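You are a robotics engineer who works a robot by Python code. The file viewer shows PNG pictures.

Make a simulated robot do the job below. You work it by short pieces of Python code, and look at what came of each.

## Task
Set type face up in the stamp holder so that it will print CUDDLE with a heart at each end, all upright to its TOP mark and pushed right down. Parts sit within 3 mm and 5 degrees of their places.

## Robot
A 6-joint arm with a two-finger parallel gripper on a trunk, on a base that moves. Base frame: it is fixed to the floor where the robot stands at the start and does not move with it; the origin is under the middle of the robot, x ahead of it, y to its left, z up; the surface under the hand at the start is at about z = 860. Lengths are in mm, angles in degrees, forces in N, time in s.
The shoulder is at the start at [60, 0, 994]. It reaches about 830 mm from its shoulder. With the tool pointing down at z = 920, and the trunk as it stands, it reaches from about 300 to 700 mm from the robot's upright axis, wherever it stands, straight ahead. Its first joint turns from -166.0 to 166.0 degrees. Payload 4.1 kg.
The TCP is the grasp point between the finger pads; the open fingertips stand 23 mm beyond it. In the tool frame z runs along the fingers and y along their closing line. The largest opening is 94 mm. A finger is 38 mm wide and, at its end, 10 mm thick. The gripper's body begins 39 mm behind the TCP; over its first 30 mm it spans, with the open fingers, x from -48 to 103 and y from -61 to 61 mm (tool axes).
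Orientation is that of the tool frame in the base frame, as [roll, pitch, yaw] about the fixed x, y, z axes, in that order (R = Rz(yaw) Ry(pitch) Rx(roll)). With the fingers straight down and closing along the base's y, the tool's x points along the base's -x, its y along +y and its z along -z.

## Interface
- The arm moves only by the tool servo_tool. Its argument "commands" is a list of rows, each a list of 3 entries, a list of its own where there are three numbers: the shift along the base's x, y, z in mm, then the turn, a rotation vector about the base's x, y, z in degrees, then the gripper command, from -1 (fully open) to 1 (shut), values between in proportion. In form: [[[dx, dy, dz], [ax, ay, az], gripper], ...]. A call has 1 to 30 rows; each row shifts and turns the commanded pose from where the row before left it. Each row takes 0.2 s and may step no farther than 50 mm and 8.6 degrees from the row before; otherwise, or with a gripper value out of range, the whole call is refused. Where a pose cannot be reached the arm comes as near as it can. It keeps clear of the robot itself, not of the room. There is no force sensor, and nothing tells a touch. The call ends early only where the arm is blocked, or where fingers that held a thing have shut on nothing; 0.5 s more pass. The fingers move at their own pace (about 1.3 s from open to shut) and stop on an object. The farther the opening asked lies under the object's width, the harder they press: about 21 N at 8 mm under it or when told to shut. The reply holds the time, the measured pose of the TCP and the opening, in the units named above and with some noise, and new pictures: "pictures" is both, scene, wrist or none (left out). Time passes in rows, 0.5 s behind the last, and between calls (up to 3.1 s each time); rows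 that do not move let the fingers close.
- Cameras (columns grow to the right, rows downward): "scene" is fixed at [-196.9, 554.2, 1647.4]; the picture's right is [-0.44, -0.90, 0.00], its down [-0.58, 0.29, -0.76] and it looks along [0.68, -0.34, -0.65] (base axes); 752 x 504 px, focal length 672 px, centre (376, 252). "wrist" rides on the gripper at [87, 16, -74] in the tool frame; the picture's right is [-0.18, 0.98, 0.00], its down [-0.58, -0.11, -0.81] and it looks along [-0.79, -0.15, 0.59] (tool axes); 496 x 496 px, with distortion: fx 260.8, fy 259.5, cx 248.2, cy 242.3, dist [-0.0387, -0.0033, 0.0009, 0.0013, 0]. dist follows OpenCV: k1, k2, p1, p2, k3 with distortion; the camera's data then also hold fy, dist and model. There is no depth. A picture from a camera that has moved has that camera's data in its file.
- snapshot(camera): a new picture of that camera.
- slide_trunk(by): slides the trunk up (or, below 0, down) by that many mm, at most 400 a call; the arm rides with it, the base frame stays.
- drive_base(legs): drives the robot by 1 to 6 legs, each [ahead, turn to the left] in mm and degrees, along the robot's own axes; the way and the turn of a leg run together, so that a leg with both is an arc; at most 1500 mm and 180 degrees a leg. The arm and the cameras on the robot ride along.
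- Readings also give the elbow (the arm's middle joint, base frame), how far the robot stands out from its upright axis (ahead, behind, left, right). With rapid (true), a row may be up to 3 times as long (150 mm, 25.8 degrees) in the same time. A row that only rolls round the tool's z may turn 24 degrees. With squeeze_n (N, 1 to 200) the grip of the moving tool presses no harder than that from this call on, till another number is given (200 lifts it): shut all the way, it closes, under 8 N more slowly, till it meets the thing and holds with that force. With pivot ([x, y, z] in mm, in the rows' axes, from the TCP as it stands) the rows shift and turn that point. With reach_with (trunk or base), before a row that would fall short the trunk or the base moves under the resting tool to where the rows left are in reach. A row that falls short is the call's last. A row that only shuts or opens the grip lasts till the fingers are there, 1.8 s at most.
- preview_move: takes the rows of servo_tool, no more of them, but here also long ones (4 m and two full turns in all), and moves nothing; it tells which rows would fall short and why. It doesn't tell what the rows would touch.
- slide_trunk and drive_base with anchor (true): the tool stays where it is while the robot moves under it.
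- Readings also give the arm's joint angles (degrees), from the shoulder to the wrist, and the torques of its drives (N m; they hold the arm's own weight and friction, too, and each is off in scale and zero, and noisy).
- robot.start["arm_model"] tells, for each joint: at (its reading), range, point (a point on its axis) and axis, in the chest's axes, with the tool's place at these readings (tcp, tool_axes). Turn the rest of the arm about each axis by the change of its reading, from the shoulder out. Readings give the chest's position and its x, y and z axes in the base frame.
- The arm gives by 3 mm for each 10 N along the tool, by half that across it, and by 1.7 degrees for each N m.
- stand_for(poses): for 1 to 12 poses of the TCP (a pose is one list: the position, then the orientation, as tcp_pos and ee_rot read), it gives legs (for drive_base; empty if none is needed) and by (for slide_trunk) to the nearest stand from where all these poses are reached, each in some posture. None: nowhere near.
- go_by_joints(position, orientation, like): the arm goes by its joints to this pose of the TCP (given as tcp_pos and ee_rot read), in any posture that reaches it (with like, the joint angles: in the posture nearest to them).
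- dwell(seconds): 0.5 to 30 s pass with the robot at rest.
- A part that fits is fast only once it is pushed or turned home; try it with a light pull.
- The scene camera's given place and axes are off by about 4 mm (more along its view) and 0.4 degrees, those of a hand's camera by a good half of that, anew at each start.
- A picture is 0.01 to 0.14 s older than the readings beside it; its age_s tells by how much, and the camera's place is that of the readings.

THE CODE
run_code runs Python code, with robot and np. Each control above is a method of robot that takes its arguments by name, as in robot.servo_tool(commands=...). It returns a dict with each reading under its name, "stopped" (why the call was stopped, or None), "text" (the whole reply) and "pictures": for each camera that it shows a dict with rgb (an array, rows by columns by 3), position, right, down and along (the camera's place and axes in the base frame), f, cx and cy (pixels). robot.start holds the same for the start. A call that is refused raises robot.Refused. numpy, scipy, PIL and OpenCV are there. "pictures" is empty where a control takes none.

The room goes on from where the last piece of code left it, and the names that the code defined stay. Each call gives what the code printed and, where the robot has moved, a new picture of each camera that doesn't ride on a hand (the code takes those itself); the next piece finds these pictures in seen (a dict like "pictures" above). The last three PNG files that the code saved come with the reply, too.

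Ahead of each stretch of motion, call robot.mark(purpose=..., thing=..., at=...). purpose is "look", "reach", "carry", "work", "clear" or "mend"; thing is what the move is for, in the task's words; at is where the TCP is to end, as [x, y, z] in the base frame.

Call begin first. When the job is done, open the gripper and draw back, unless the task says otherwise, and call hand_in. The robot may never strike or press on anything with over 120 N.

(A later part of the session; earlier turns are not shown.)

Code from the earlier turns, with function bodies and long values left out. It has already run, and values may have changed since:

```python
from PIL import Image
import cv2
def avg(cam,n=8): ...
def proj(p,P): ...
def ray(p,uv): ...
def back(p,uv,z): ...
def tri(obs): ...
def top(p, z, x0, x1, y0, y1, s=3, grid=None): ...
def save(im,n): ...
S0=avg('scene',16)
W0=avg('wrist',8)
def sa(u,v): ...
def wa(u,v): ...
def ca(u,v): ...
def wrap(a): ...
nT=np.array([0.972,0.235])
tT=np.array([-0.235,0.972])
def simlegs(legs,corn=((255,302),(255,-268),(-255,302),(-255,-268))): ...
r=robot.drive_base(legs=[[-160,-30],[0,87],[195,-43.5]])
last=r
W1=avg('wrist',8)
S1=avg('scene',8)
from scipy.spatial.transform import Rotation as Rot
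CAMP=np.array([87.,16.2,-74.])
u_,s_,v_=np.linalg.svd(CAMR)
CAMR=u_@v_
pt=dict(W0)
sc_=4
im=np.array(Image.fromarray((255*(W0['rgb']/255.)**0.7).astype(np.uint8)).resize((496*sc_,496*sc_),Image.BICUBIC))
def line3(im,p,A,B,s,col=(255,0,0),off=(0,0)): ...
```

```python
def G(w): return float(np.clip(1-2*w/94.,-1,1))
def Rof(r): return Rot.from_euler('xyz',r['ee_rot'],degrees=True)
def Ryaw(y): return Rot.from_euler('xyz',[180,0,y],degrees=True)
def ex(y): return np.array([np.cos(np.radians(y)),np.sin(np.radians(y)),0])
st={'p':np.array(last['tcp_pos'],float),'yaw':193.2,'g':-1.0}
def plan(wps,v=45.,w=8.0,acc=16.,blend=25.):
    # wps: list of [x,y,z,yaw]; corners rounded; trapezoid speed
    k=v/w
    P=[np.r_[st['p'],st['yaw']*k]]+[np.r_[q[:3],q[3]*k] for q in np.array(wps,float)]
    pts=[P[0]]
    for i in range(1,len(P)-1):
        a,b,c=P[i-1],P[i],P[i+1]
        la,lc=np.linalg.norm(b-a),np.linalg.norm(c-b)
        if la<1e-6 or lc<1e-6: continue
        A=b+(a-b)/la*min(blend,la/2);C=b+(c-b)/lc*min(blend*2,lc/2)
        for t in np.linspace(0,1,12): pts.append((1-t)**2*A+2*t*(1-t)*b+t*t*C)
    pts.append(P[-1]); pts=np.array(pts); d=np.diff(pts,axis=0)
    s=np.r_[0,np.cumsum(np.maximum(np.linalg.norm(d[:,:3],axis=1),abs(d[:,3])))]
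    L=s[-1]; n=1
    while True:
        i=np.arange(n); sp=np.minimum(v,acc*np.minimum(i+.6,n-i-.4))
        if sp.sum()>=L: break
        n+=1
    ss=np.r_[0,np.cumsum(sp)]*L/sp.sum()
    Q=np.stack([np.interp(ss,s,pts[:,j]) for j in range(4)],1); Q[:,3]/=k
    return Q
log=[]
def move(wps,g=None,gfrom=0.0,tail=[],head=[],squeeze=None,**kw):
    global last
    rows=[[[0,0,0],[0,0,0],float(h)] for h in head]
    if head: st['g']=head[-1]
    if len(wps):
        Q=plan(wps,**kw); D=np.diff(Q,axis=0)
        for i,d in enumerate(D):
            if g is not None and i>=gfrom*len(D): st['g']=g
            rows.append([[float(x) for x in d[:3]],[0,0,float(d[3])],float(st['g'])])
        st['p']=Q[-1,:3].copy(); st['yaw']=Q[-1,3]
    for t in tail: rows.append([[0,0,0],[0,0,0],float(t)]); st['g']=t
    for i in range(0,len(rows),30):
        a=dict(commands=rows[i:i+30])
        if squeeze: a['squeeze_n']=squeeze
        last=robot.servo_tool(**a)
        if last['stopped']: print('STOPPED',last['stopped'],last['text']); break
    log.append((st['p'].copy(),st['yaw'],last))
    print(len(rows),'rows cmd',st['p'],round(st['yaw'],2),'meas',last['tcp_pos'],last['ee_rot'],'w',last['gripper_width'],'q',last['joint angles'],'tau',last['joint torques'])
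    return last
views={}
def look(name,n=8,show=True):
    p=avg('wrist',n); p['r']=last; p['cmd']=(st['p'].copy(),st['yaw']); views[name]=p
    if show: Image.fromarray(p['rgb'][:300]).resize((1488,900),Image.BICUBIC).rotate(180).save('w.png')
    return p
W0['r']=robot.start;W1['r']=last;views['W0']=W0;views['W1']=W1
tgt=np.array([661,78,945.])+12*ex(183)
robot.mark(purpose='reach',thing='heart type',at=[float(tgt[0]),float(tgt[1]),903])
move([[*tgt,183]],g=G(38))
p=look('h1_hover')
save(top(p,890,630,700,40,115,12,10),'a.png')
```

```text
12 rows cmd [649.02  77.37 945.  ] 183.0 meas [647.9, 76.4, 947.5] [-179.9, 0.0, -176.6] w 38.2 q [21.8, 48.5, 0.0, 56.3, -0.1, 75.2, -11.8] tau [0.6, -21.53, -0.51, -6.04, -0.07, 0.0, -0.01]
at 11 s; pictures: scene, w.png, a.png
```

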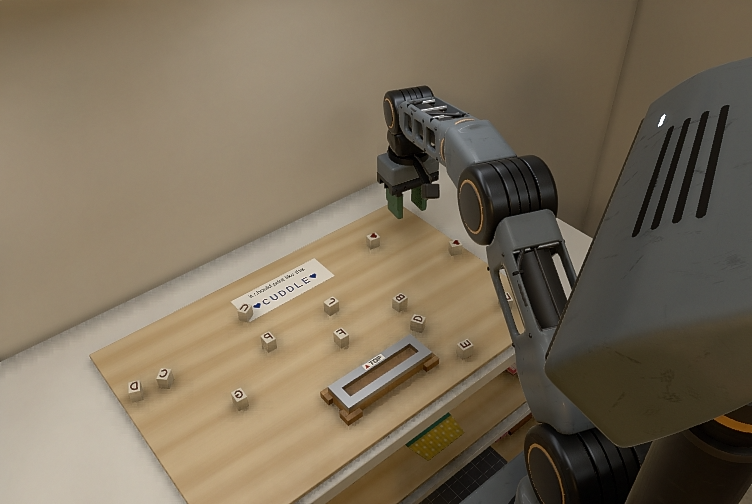

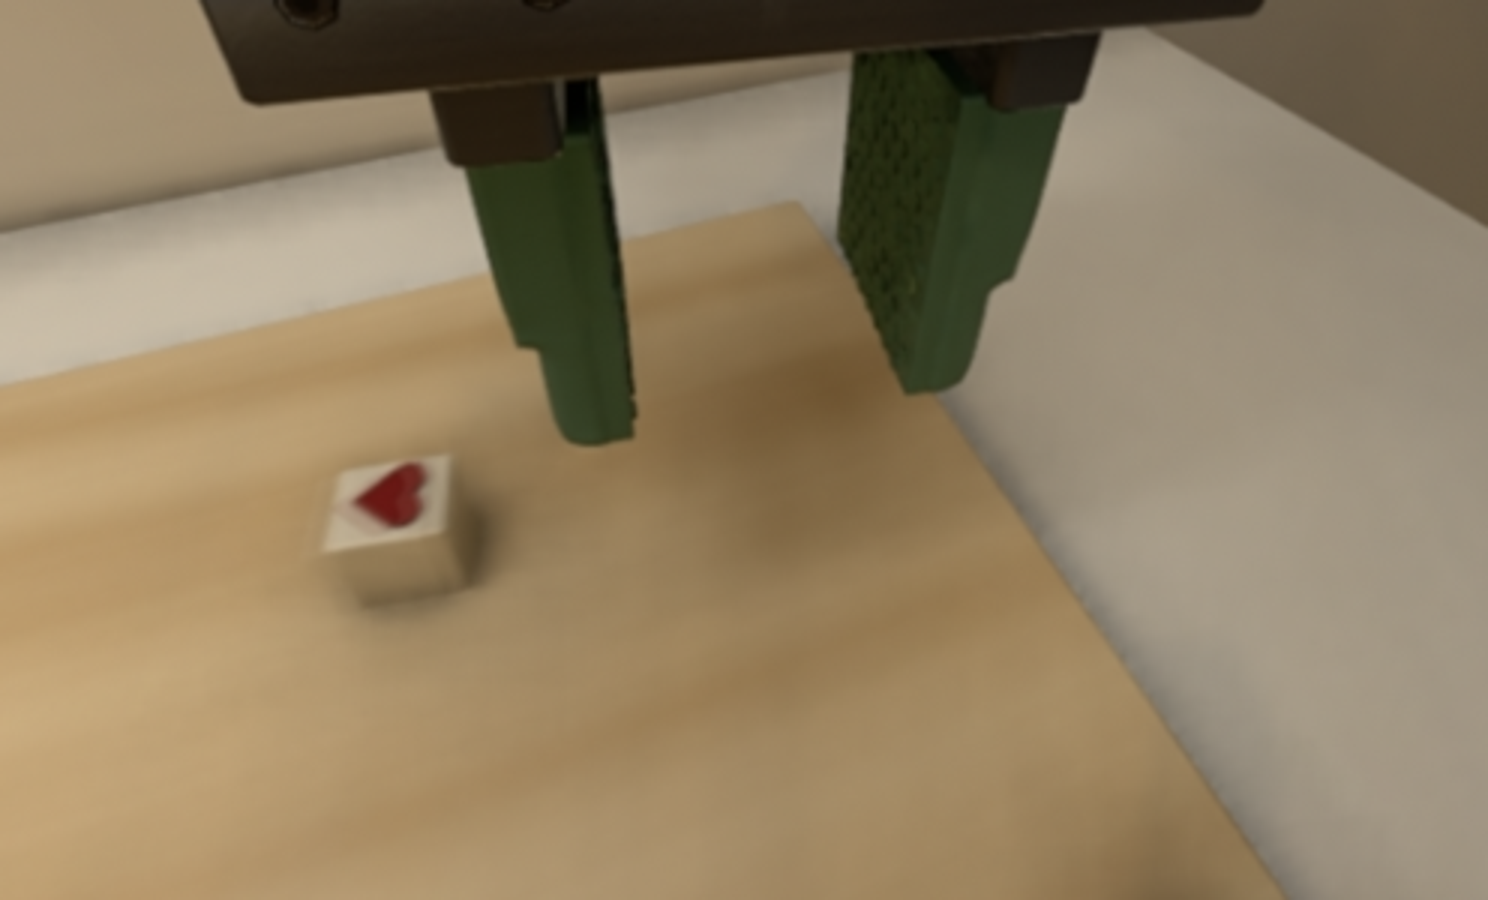

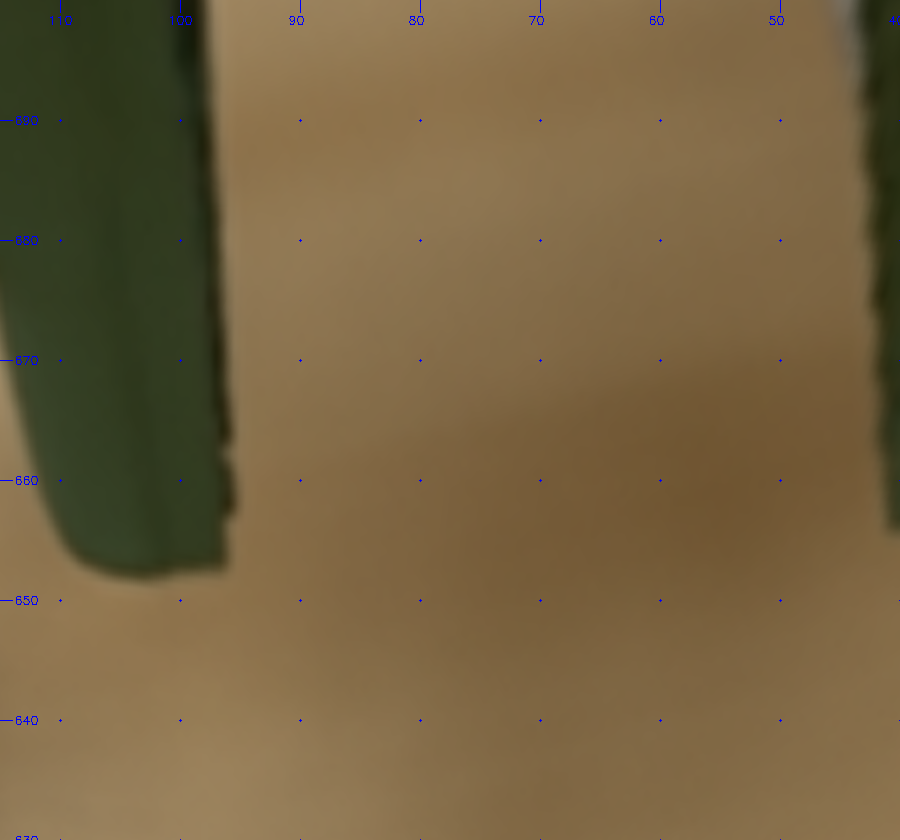

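```python
S2=avg('scene',8)
d=np.abs(S2['rgb'].astype(int)-S1['rgb']).sum(2)
save(np.clip(d*3,0,255).astype(np.uint8),'b.png')
p=look('h1_hover',show=False)
def wr(u,v): return ((1487-u+.5)/3-.5,(899-v+.5)/3-.5)
c=back(p,wr(390,502),890); print(c)
save(top(p,890,c[0]-30,c[0]+30,c[1]-30,c[1]+30,14,10),'a.png')
uv=proj(p,c).round().astype(int)
Image.fromarray(p['rgb'][uv[1]-50:uv[1]+35,uv[0]-45:uv[0]+45]).resize((1080,1020),Image.BICUBIC).rotate(180).save('c.png')
```

```text
[644.15 140.13 890.  ]
at 11 s; pictures: b.png, a.png, c.png
```

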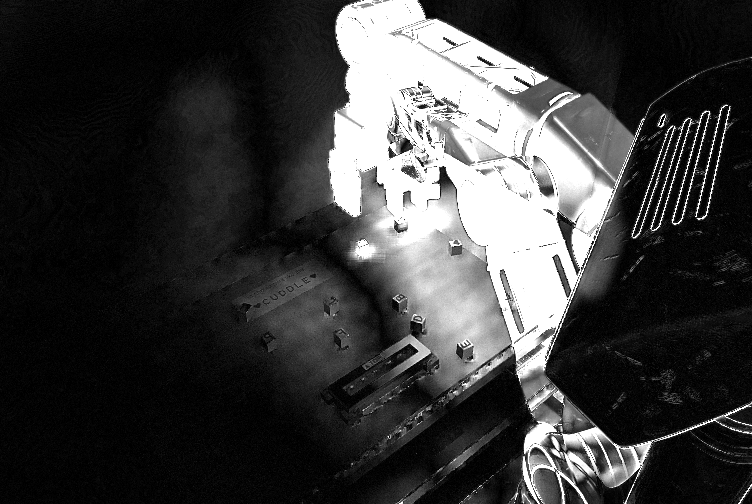

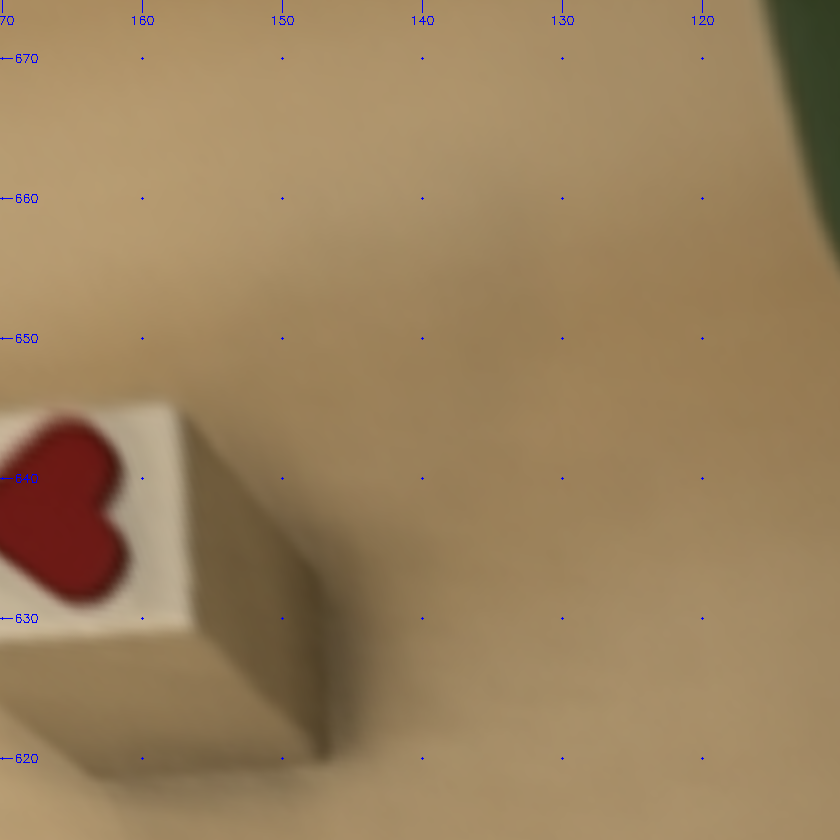

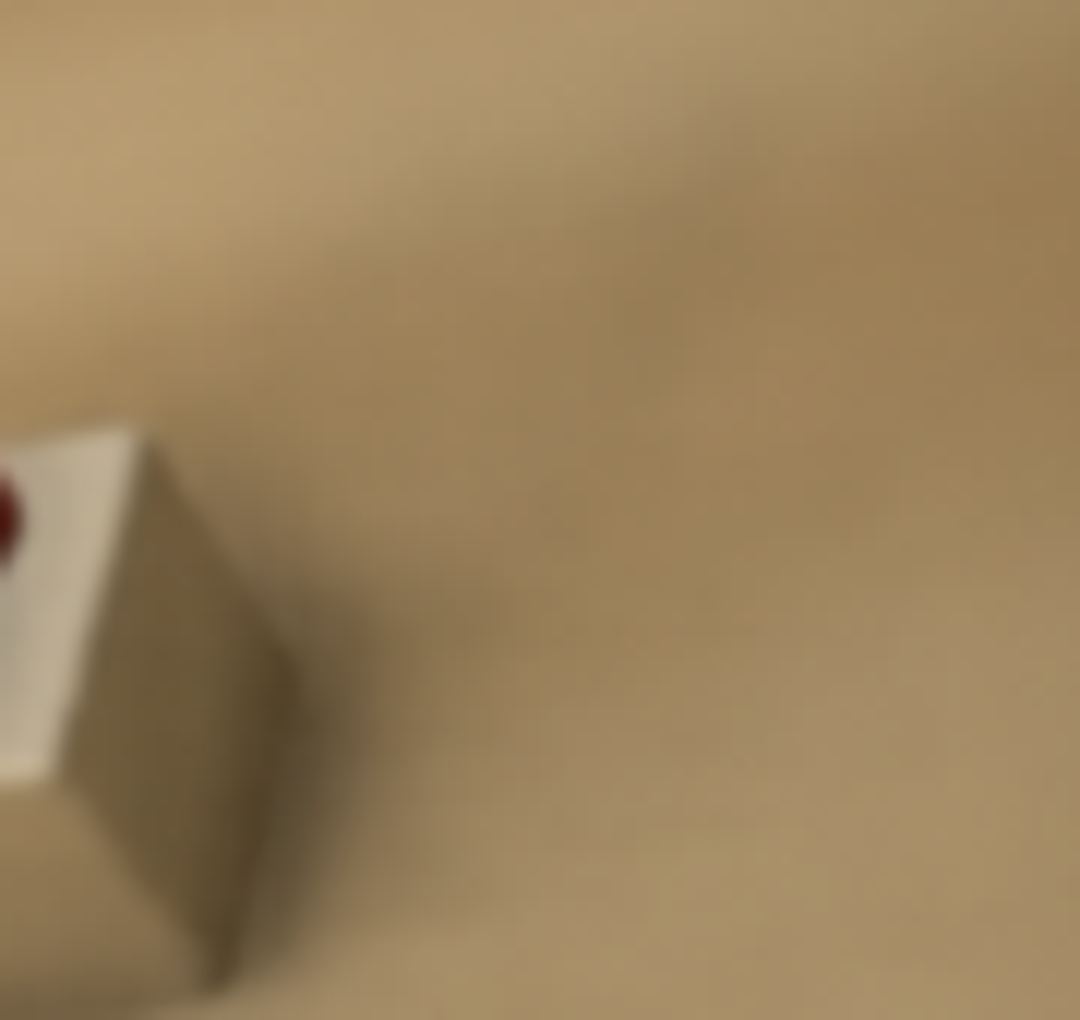

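```python
from scipy.optimize import least_squares
from scipy.ndimage import map_coordinates, gaussian_filter1d
def rect(x,y,z,a,l,w):
    u=ex(a);v=ex(a+90);c=np.array([x,y,z])
    return np.array([c+u*l/2+v*w/2,c-u*l/2+v*w/2,c-u*l/2-v*w/2,c+u*l/2-v*w/2])
def edgepts(p,A,B,n=10,rng=2.5,inside=None,sign=0,t0=.15,t1=.85,ch=(0.1,0.3,0.6),thr=2.0):
    img=p['rgb'].astype(float)@np.array(ch); out=[]
    for t in np.linspace(t0,t1,n):
        P=A+(B-A)*t; uv=proj(p,P); d=proj(p,P+(B-A)*.01)-uv; d/=np.linalg.norm(d); nr=np.array([-d[1],d[0]])
        if inside is not None and (proj(p,inside)-uv)@nr>0: nr=-nr   # nr points outward
        s=np.arange(-rng-2,rng+2.01,.1)
        prof=np.mean([map_coordinates(img,(uv+d*k+s[:,None]*nr).T[::-1],order=1) for k in(-.7,0,.7)],0)
        gr=gaussian_filter1d(prof,5,order=1)*10
        gg=np.abs(gr) if sign==0 else gr*sign
        gg[abs(s)>rng]=0; i=gg.argmax()
        if gg[i]>thr and abs(s[i])<rng-.15 and 2<uv.min() and uv[0]<p['rgb'].shape[1]-3 : out.append(uv+s[i]*nr)
    return np.array(out).reshape(-1,2)
def rays(p,uv):
    uv=np.asarray(uv,float).reshape(-1,2)
    if 'dist' in p:
        K=np.array([[p['f'],0,p['cx']],[0,p['fy'],p['cy']],[0,0,1]])
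        xy=cv2.undistortPoints(uv.reshape(-1,1,2),K,np.array(p['dist']))[:,0]
    else: xy=(uv-[p['cx'],p['cy']])/p['f']
    d=p['along']+xy[:,:1]*p['right']+xy[:,1:]*p['down']; return d/np.linalg.norm(d,axis=1)[:,None]
def lres(p,uv,A,B):
    if len(uv)==0: return np.zeros(0)
    n=np.cross(A-p['position'],B-p['position']);n/=np.linalg.norm(n)
    return rays(p,uv)@n*p['f']
def fitrect(p,x,y,z,a,l=20,w=16,free=True,edges=(0,1,2,3),sign=-1,rngs=(3,1.5,1.2)):
    q=np.array([x,y,a,l,w],float)
    for rng in rngs:
        C=rect(q[0],q[1],z,q[2],q[3],q[4]); c=C.mean(0)
        E={i:edgepts(p,C[i],C[(i+1)%4],rng=rng,inside=c,sign=sign) for i in edges}
        def f(q):
            C=rect(q[0],q[1],z,q[2],q[3],q[4])
            return np.r_[np.concatenate([lres(p,E[i],C[i],C[(i+1)%4]) for i in edges]),(q[3:]-[l,w])*(0.05 if free else 30)]
        o=least_squares(f,q,loss='soft_l1',f_scale=.2); q=o.x
    return q,E,np.sqrt(np.mean(o.fun**2))
def overlay(p,polys,c,name='a.png',half=(60,50),s=9,pts=None,gam=1):
    uv=proj(p,c).round().astype(int); x0=max(0,uv[0]-half[0]);y0=max(0,uv[1]-half[1])
    cr=p['rgb'][y0:uv[1]+half[1],x0:uv[0]+half[0]]
    cr=(255*(cr/255.)**gam).astype(np.uint8)
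    im=cv2.resize(cr,None,fx=s,fy=s,interpolation=cv2.INTER_CUBIC)
    for C in polys:
        for i in range(len(C) if len(C)>2 else 1): line3(im,p,C[i],C[(i+1)%len(C)],s,(0,80,255),(x0,y0))
    if pts is not None:
        for q in pts: cv2.circle(im,tuple(np.round((q-[x0,y0]+.5)*s-.5).astype(int).tolist()),2,(0,255,0),-1)
    if 'dist' in p: im=im[::-1,::-1]
    if name: save(np.ascontiguousarray(im),name)
    return im
p=look('h1_hover',show=False)
q,E,e=fitrect(p,636.8,167,890,-86); print(q,e)
T=rect(q[0],q[1],890,*q[2:]);Bt=T-[0,0,24]
overlay(p,[T,Bt],T.mean(0)-[0,0,10],pts=np.vstack(list(E.values())))
print(back(p,wr(801,201),868))
```

```text
[636.67 166.91 -86.31  20.07  16.13] 0.08584850498069976
[748.66  43.93 868.  ]
at 11 s; pictures: a.png
```

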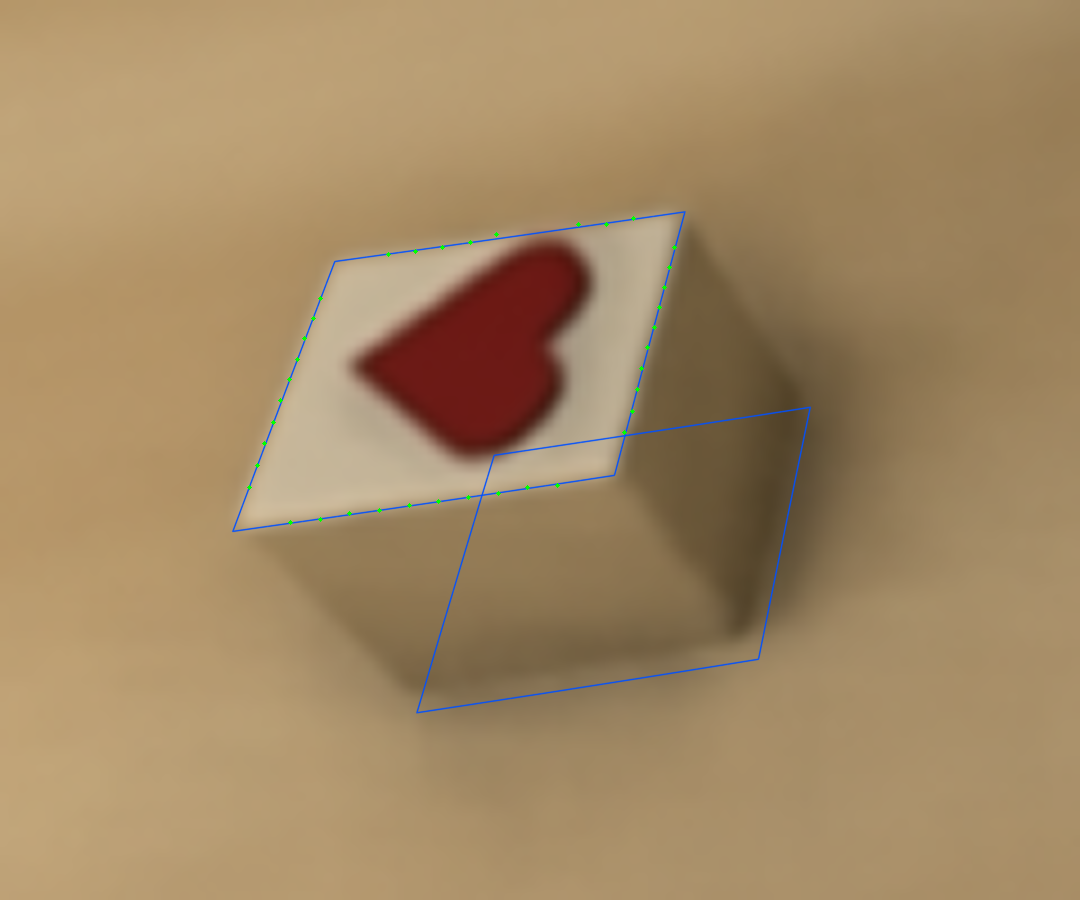

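```python
def toolcam(cal,base=W0):
    R=Rot.from_rotvec(np.radians(cal[3:6])).as_matrix()@CAMR
    p=dict(base); p.update(position=CAMP+cal[:3],right=R[:,0],down=R[:,1],along=R[:,2]); return p
def f4(u,v): return np.array([(u+200+.5)/4-.5,(v+480+.5)/4-.5])
FO=[((1,-1,94.1),f4(350,234)),((-1,-1,94.1),f4(480,430)),((1,1,94.1),f4(1213,95)),((-1,1,94.1),f4(1176,338)),
    ((1,-1,38.2),np.array(wr(906,392))),((-1,-1,38.2),np.array(wr(838,240))),((1,1,38.2),np.array(wr(634,436)))]
SY=[(f4(149,800),f4(1375,717)),(f4(385,790),f4(1059,741))]
def fres(v):
    p=toolcam(v); r=[v[:3]/2.,v[3:6]/.22,v[6:9]/.4]
    for (sx,sy,w),uv in FO: r.append((proj(p,[sx*(19+v[6]),sy*(w/2+.4+v[7]),23+v[8]])-uv)/.5)
    for i,(a,b) in enumerate(SY):
        r.append((proj(p,[v[9],-v[11+i],v[10]])-a)/.5); r.append((proj(p,[v[9],v[11+i],v[10]])-b)/.5)
    return np.concatenate(r)
o=least_squares(fres,np.r_[np.zeros(9),25,-45,45,25]); print(o.x,o.fun,np.sqrt(np.diag(np.linalg.inv(o.jac.T@o.jac))))
cal=o.x[:6].copy(); fx0=o.x.copy()
def toolpose(p):
    Rc=np.stack([p['right'],p['down'],p['along']],1); u,s,v=np.linalg.svd(Rc); Rt=(u@v)@CAMR.T
    return p['position']-Rt@CAMP,Rt
def cc(p,c=None,d=np.zeros(6)):
    c=cal if c is None else c
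    t,Rt=toolpose(p); t=t+d[:3]; Rt=Rot.from_rotvec(np.radians(d[3:])).as_matrix()@Rt
    k=toolcam(c,p); k.update(position=t+Rt@k['position'],right=Rt@k['right'],down=Rt@k['down'],along=Rt@k['along']); return k
for k,v in views.items():
    t,Rt=toolpose(v); print(k,t,Rot.from_matrix(Rt).as_euler('xyz',degrees=True),v['r']['tcp_pos'],v['r']['ee_rot'])
p=cc(views['h1_hover'])
for z in(888,890,892):
    c=back(p,proj(views['h1_hover'],[636.7,166.9,890]),z)
    print(z,fitrect(p,c[0],c[1],z,-86)[::2])
```

```text
[ -0.76   1.22   1.69  -0.03  -0.09   0.12  -0.91   0.68  -0.07  24.99
 -47.68  40.18  22.03] [-0.38  0.61  0.85 -0.13 -0.39  0.52 -2.27  1.7  -0.17 -0.47 -0.45 -0.42
 -1.49 -0.84  0.35  0.01  0.55  0.65 -0.64  0.65  2.02  0.53 -0.29  0.56
  1.18  0.31 -0.36 -0.5  -0.89 -0.34  0.15] [0.57 0.37 0.69 0.11 0.2  0.13 0.15 0.2  0.39 0.74 0.62 0.48 0.28]
W0 [ 409.11    7.71 1196.9 ] [179.99   0.01 180.  ] [409.2, 7.1, 1196.9] [180.0, -0.1, 180.0]
W1 [ 399.26  253.55 1196.86] [-179.93    0.03 -166.84] [399.1, 253.2, 1196.2] [179.9, 0.1, -166.8]
h1_hover [647.94  76.   946.8 ] [-179.82   -0.04 -176.77] [647.9, 76.4, 947.5] [-179.9, 0.0, -176.6]
888 (array([637.98, 168.37, -86.44,  20.16,  16.21]), np.float64(0.08264301767475547))
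890 (array([636.81, 167.16, -86.47,  19.86,  15.96]), np.float64(0.08341570826415863))
892 (array([635.63, 165.94, -86.43,  19.55,  15.71]), np.float64(0.08419534422325112))
at 11 s; pictures: none, as the robot has not moved
```

```python
OFF=13.5
yaw=183.5; t=np.array([636.8,167.2,0])+OFF*ex(yaw)
robot.mark(purpose='reach',thing='heart type',at=[float(t[0]),float(t[1]),903])
move([[t[0],t[1],937,yaw],[t[0],t[1],902.5,yaw]],blend=15,v=35,acc=14)
p=look('h1_grasp'); print(t,toolpose(p)[0],Rot.from_matrix(toolpose(p)[1]).as_euler('xyz',degrees=True))
p=cc(p)
q,E,e=fitrect(p,636.8,167.2,890,-86.5); print(q,e)
T=rect(q[0],q[1],890,*q[2:]);Bt=T-[0,0,22]
overlay(p,[T,Bt],T.mean(0)-[0,0,10],pts=np.vstack(list(E.values())));
```

```text
6 rows cmd [623.33 166.38 902.5 ] 183.5 meas [624.6, 165.2, 914.2] [179.7, 0.8, -176.7] w 38.6 q [13.2, 43.3, 0.0, 71.4, 0.3, 64.6, -3.4] tau [1.94, -7.62, -0.57, -0.42, -0.52, -0.2, 0.08]
[623.33 166.38   0.  ] [623.43 165.9  913.77] [ 179.67    0.78 -176.75]
[636.8 167.2 -86.5  20.   16. ] 0.0
at 12 s; pictures: scene, w.png, a.png
```

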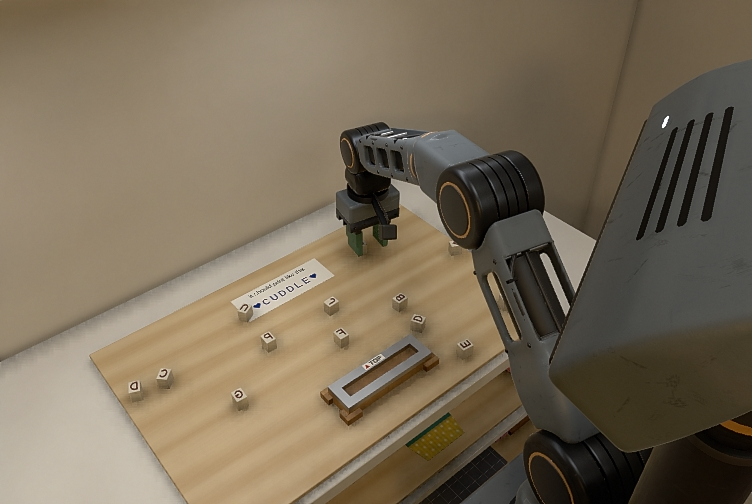

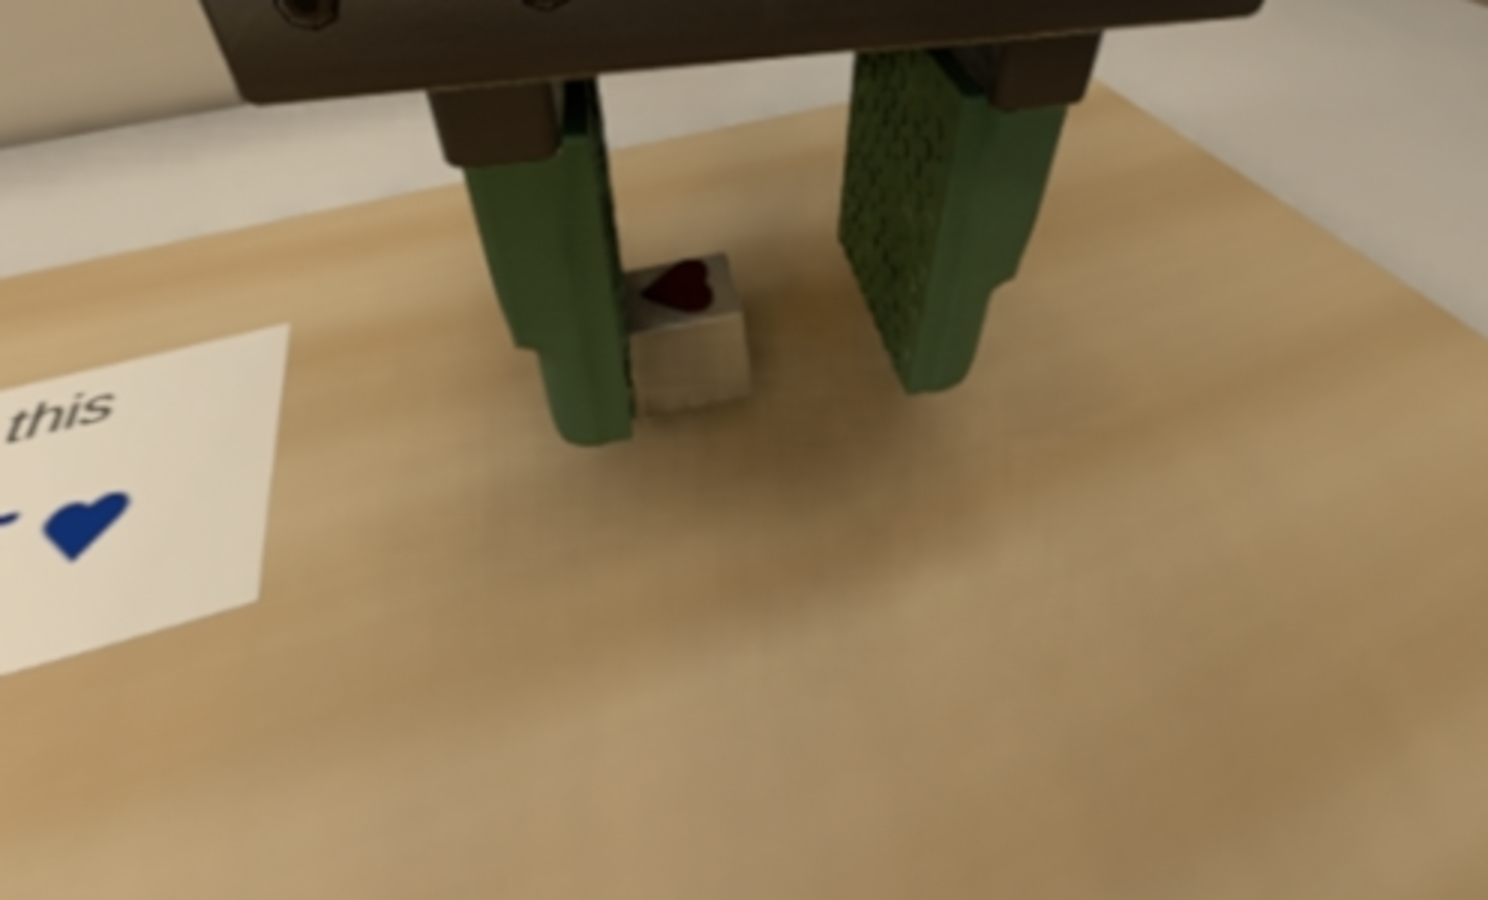

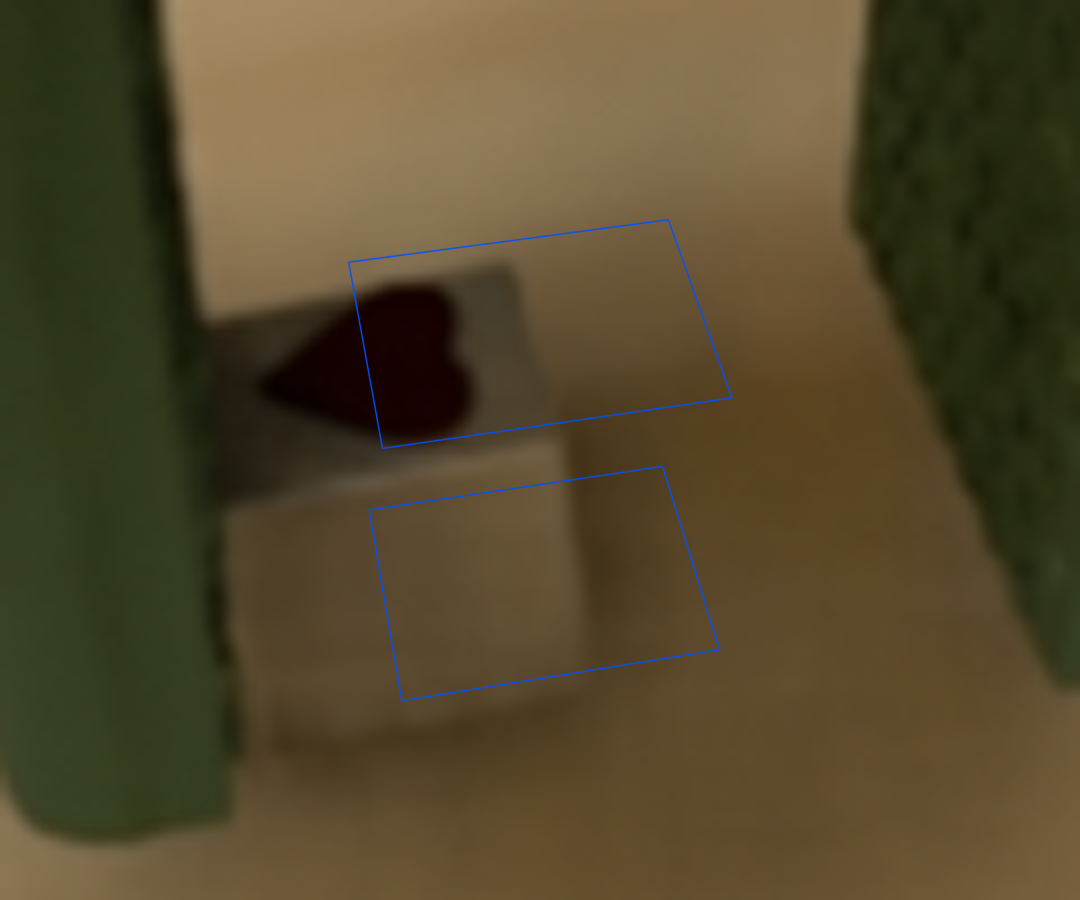

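```python
robot.mark(purpose='mend',thing='heart type',at=[621.5,176,926])
move([[st['p'][0],st['p'][1],922,yaw],[621.5,176,926,yaw]],blend=3,v=20,acc=10)
p=look('h1_hover2'); print(toolpose(p)[0],Rot.from_matrix(toolpose(p)[1]).as_euler('xyz',degrees=True))
p=cc(p)
q,E,e=fitrect(p,634.5,177,890,-86.5,sign=0); print(q,e)
T=rect(q[0],q[1],890,*q[2:]);Bt=T-[0,0,22]
overlay(p,[T,Bt],T.mean(0)-[0,0,10],pts=np.vstack(list(E.values())));
```

```text
4 rows cmd [621.5 176.  926. ] 183.5 meas [621.3, 175.4, 926.1] [-179.7, 0.0, -176.6] w 38.3 q [12.1, 42.0, 0.0, 71.2, -0.2, 66.8, -2.1] tau [0.46, -19.5, -0.6, -6.38, -0.06, 0.2, 0.06]
[621.07 176.   925.62] [-179.83   -0.02 -176.71]
[633.19 175.83 -86.63  19.73  14.89] 0.2991241520432203
at 13 s; pictures: scene, w.png, a.png
```

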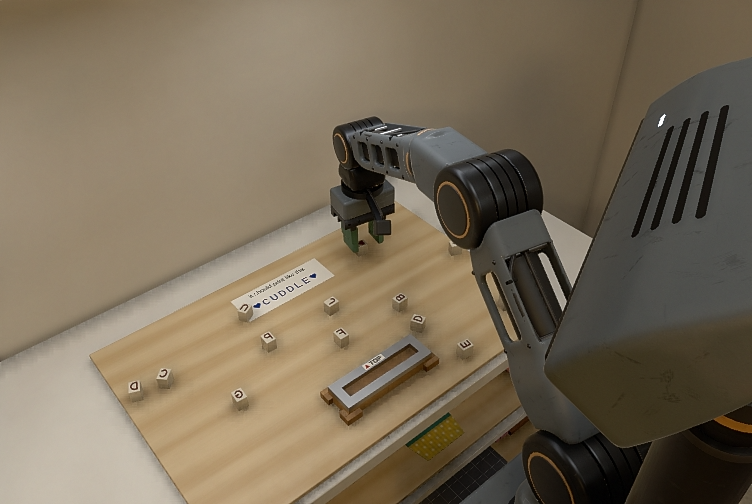

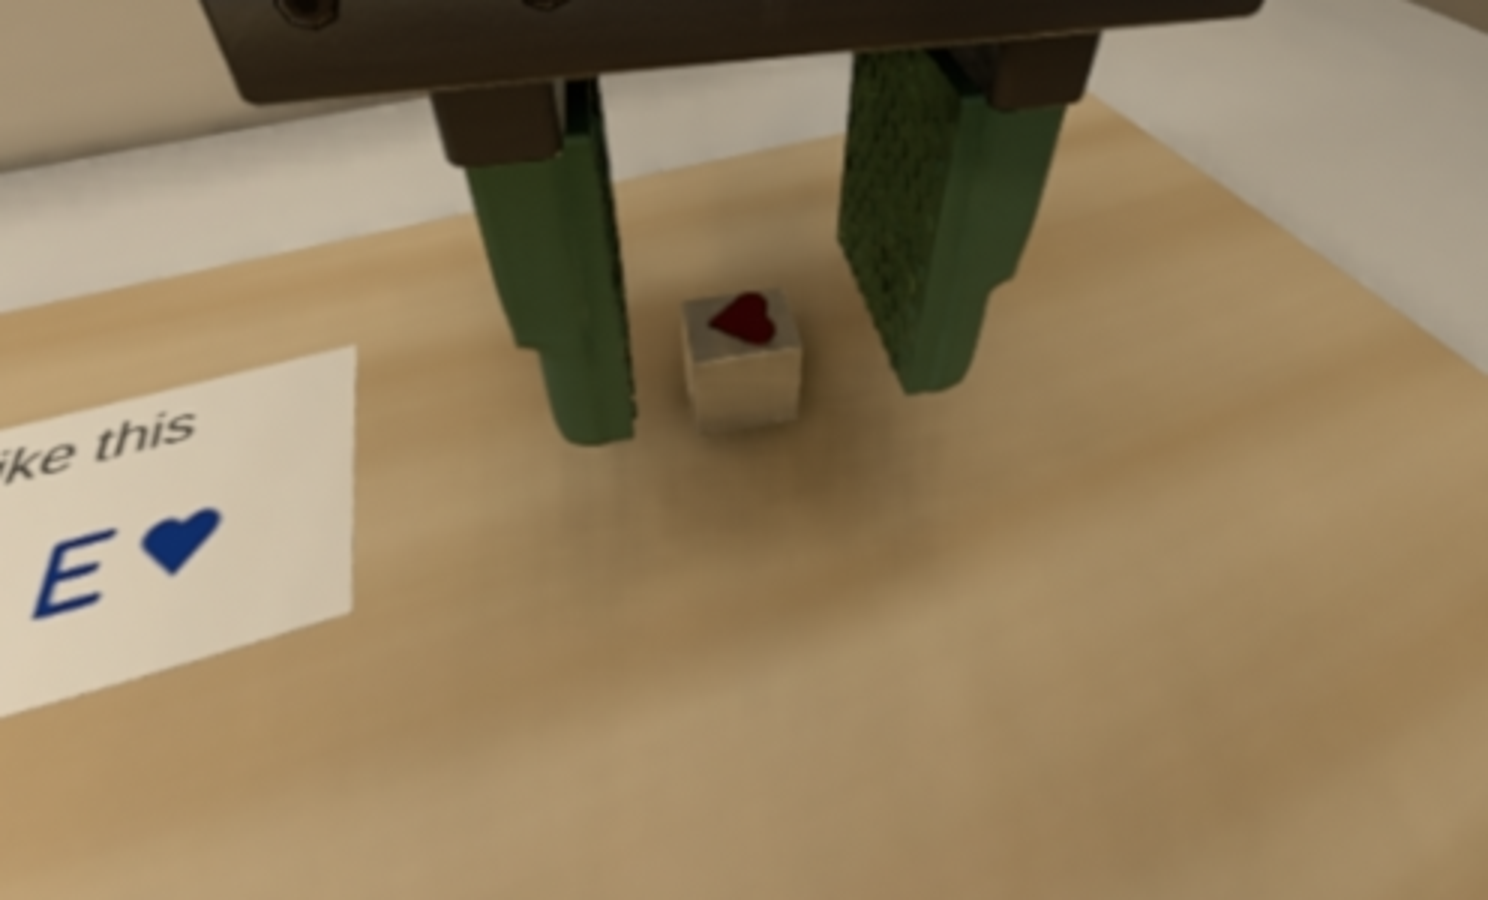

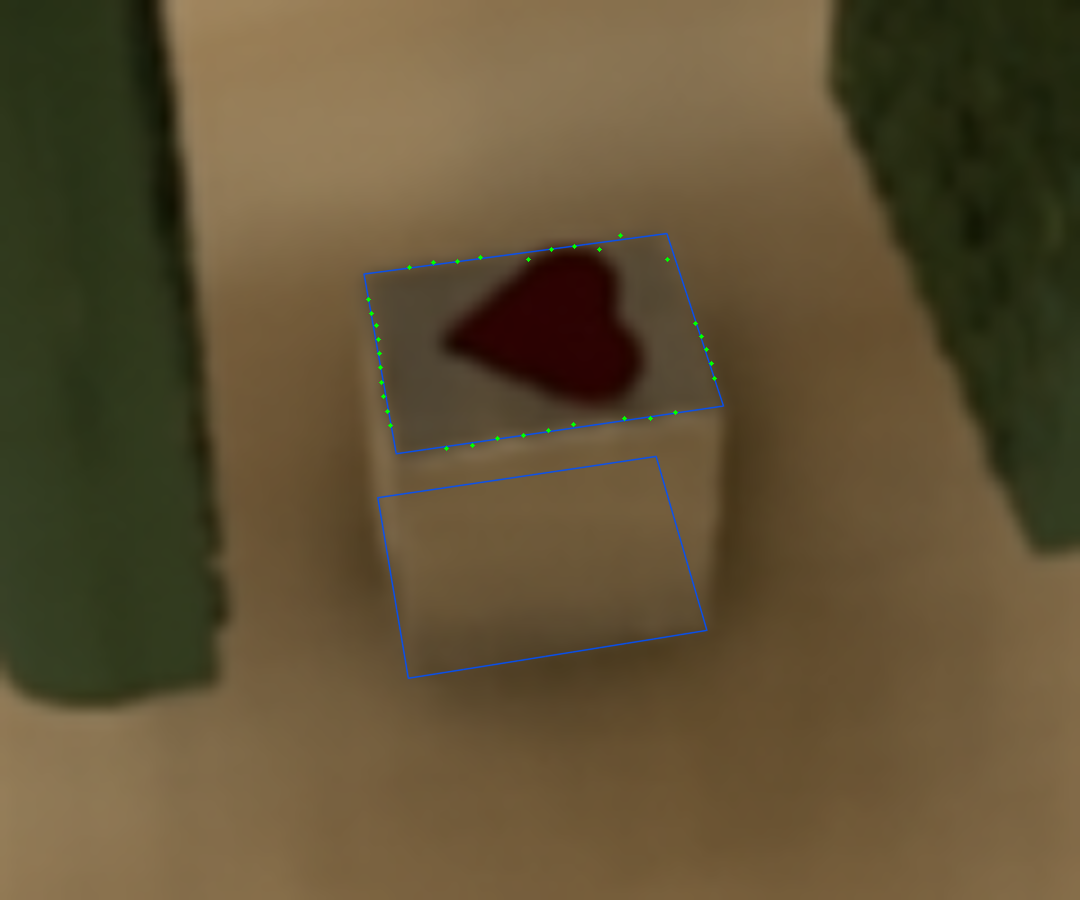

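```python
yaw=183.5; t=np.array([633.6,175.8,0])+OFF*ex(yaw)
robot.mark(purpose='reach',thing='heart type',at=[float(t[0]),float(t[1]),903])
move([[t[0]+.3,t[1],903,yaw]],v=20,acc=8,tail=[G(9)])
def tp(p):
    t,R=toolpose(p); e=Rot.from_matrix(R).as_euler('xyz',degrees=True); e[0]%=360;e[2]%=360; return t,e
p=look('h1_grasp'); print(tp(p))
p=cc(p)
q,E,e=fitrect(p,633.6,175.8,890,-86.5,sign=0); print(q,e)
T=rect(633.6,175.8,890,-86.5,20,16);Bt=T-[0,0,22]
overlay(p,[T,Bt],T.mean(0)-[0,0,10],gam=.7);
```

```text
5 rows cmd [620.43 174.98 903.  ] 183.5 meas [620.7, 173.0, 904.0] [-179.9, 0.0, -176.4] w 19.0 q [12.3, 43.3, 0.0, 72.7, -0.2, 63.9, -2.6] tau [0.49, -19.3, -0.46, -5.96, -0.01, 0.13, 0.06]
(array([619.56, 173.18, 904.45]), array([180.13,  -0.06, 183.5 ]))
[620.49 324.75 -85.05  20.    16.  ] 2.217327025456512e-09
at 15 s; pictures: scene, w.png, a.png
```

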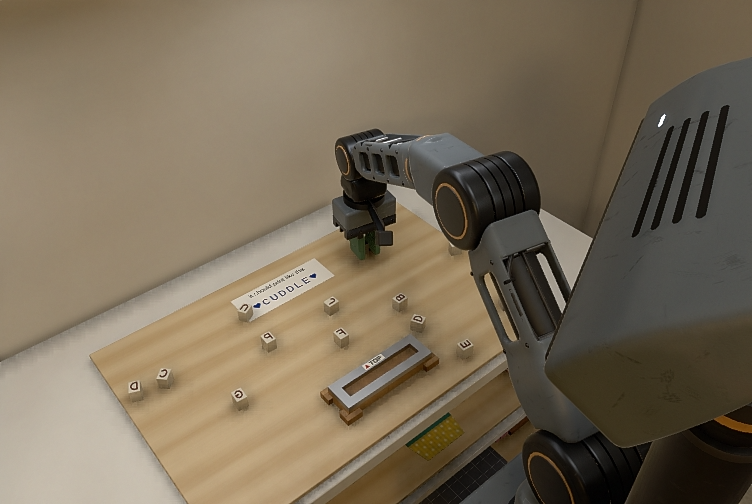

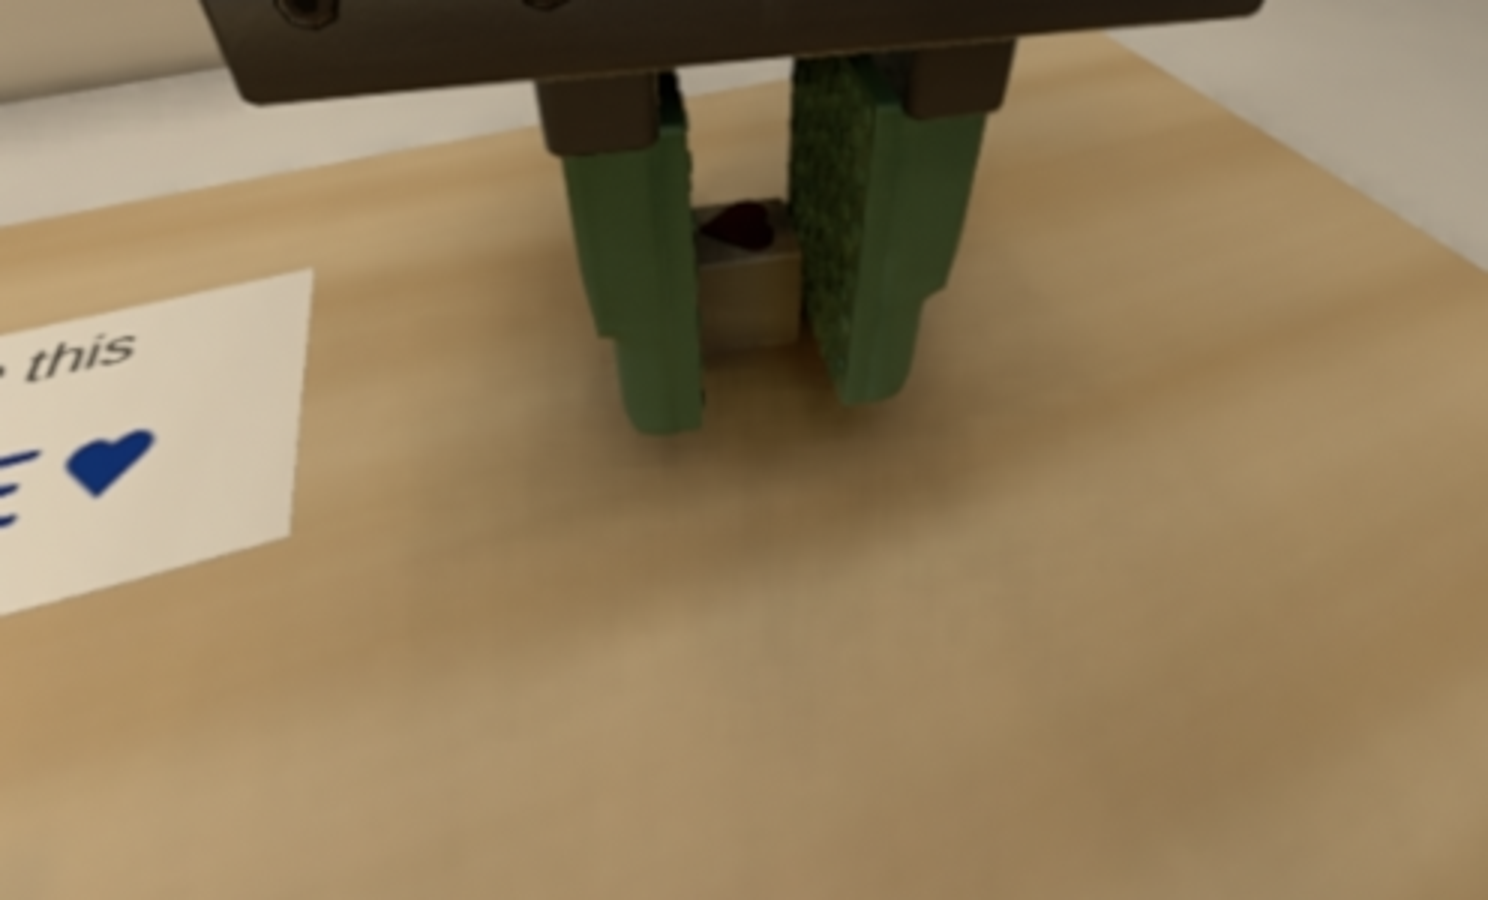

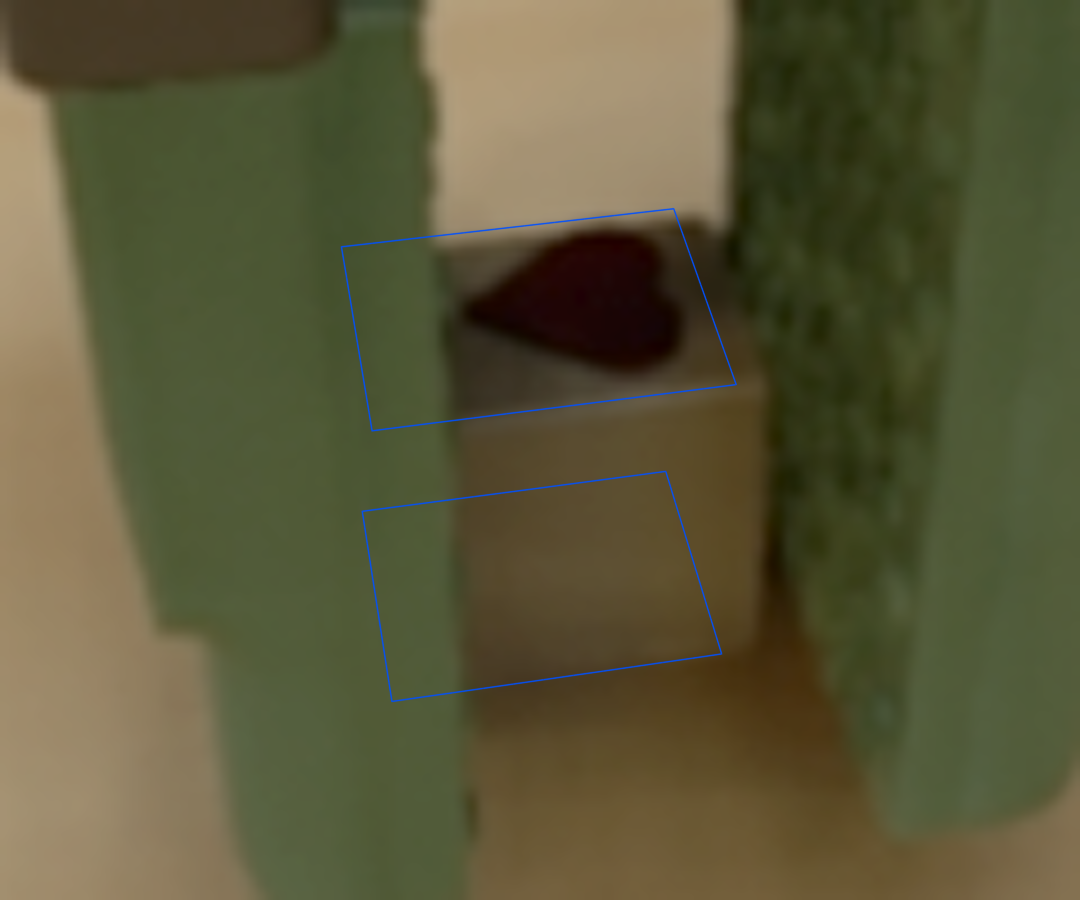

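```python
def sb(u,v): return (310+(u+.5)/10-.5,320+(v+.5)/10-.5)
print(tri([(S0,sb(1005,140)),(cc(W1),wa(408,57))]),tri([(S0,sb(997,234)),(cc(W1),wa(424,20))]))
for z in (888,892):
    Cs=np.array([back(S0,sb(*a),z) for a in[(318,680),(997,234),(1085,315),(408,765)]]); print(Cs, np.linalg.norm(np.diff(np.vstack([Cs,Cs[:1]]),axis=0),axis=1))
Cs=np.array([back(S0,sb(*a),891) for a in[(318,680),(997,234),(1085,315),(408,765)]])
d=(Cs[1]+Cs[2]-Cs[0]-Cs[3]); HY=np.degrees(np.arctan2(d[1],d[0]))%360; end=(Cs[0]+Cs[3])/2; print(HY,end)
t=end+(8.5+OFF)*ex(HY)
robot.mark(purpose='carry',thing='heart type',at=[float(t[0]),float(t[1]),916])
move([[st['p'][0],st['p'][1],955,st['yaw']],[t[0],t[1],955,HY],[t[0],t[1],938,HY]],blend=25)
p=look('h1_over'); print(tp(p))
save(top(cc(p),888,300,420,230,380,8,10),'a.png')
```

```text
(array([401.17, 202.12, 897.27]), [array([-0.9, -0.1]), array([-1. , -0.7])]) (array([383.3 , 212.84, 899.34]), [array([-0.6, -0. ]), array([-0.7, -0.5])])
[[360.48 332.73 888.  ]
 [391.63 206.94 888.  ]
 [371.72 202.87 888.  ]
 [341.41 327.53 888.  ]] [129.59  20.32 128.29  19.76]
[[357.54 333.9  892.  ]
 [388.53 208.77 892.  ]
 [368.72 204.72 892.  ]
 [338.58 328.72 892.  ]] [128.91  20.21 127.61  19.66]
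283.7860327157011 [348.78 331.02 891.  ]
17 rows cmd [354.02 309.65 938.  ] 283.79 meas [351.8, 307.9, 938.4] [179.7, 0.0, -76.1] w 19.0 q [-13.0, 1.6, 0.0, 128.5, 0.1, 50.0, -77.7] tau [0.81, -9.27, -0.51, -5.17, 0.04, 0.17, 0.06]
(array([352.85, 308.43, 940.09]), array([179.87,   0.02, 283.84]))
at 19 s; pictures: scene, w.png, a.png
```

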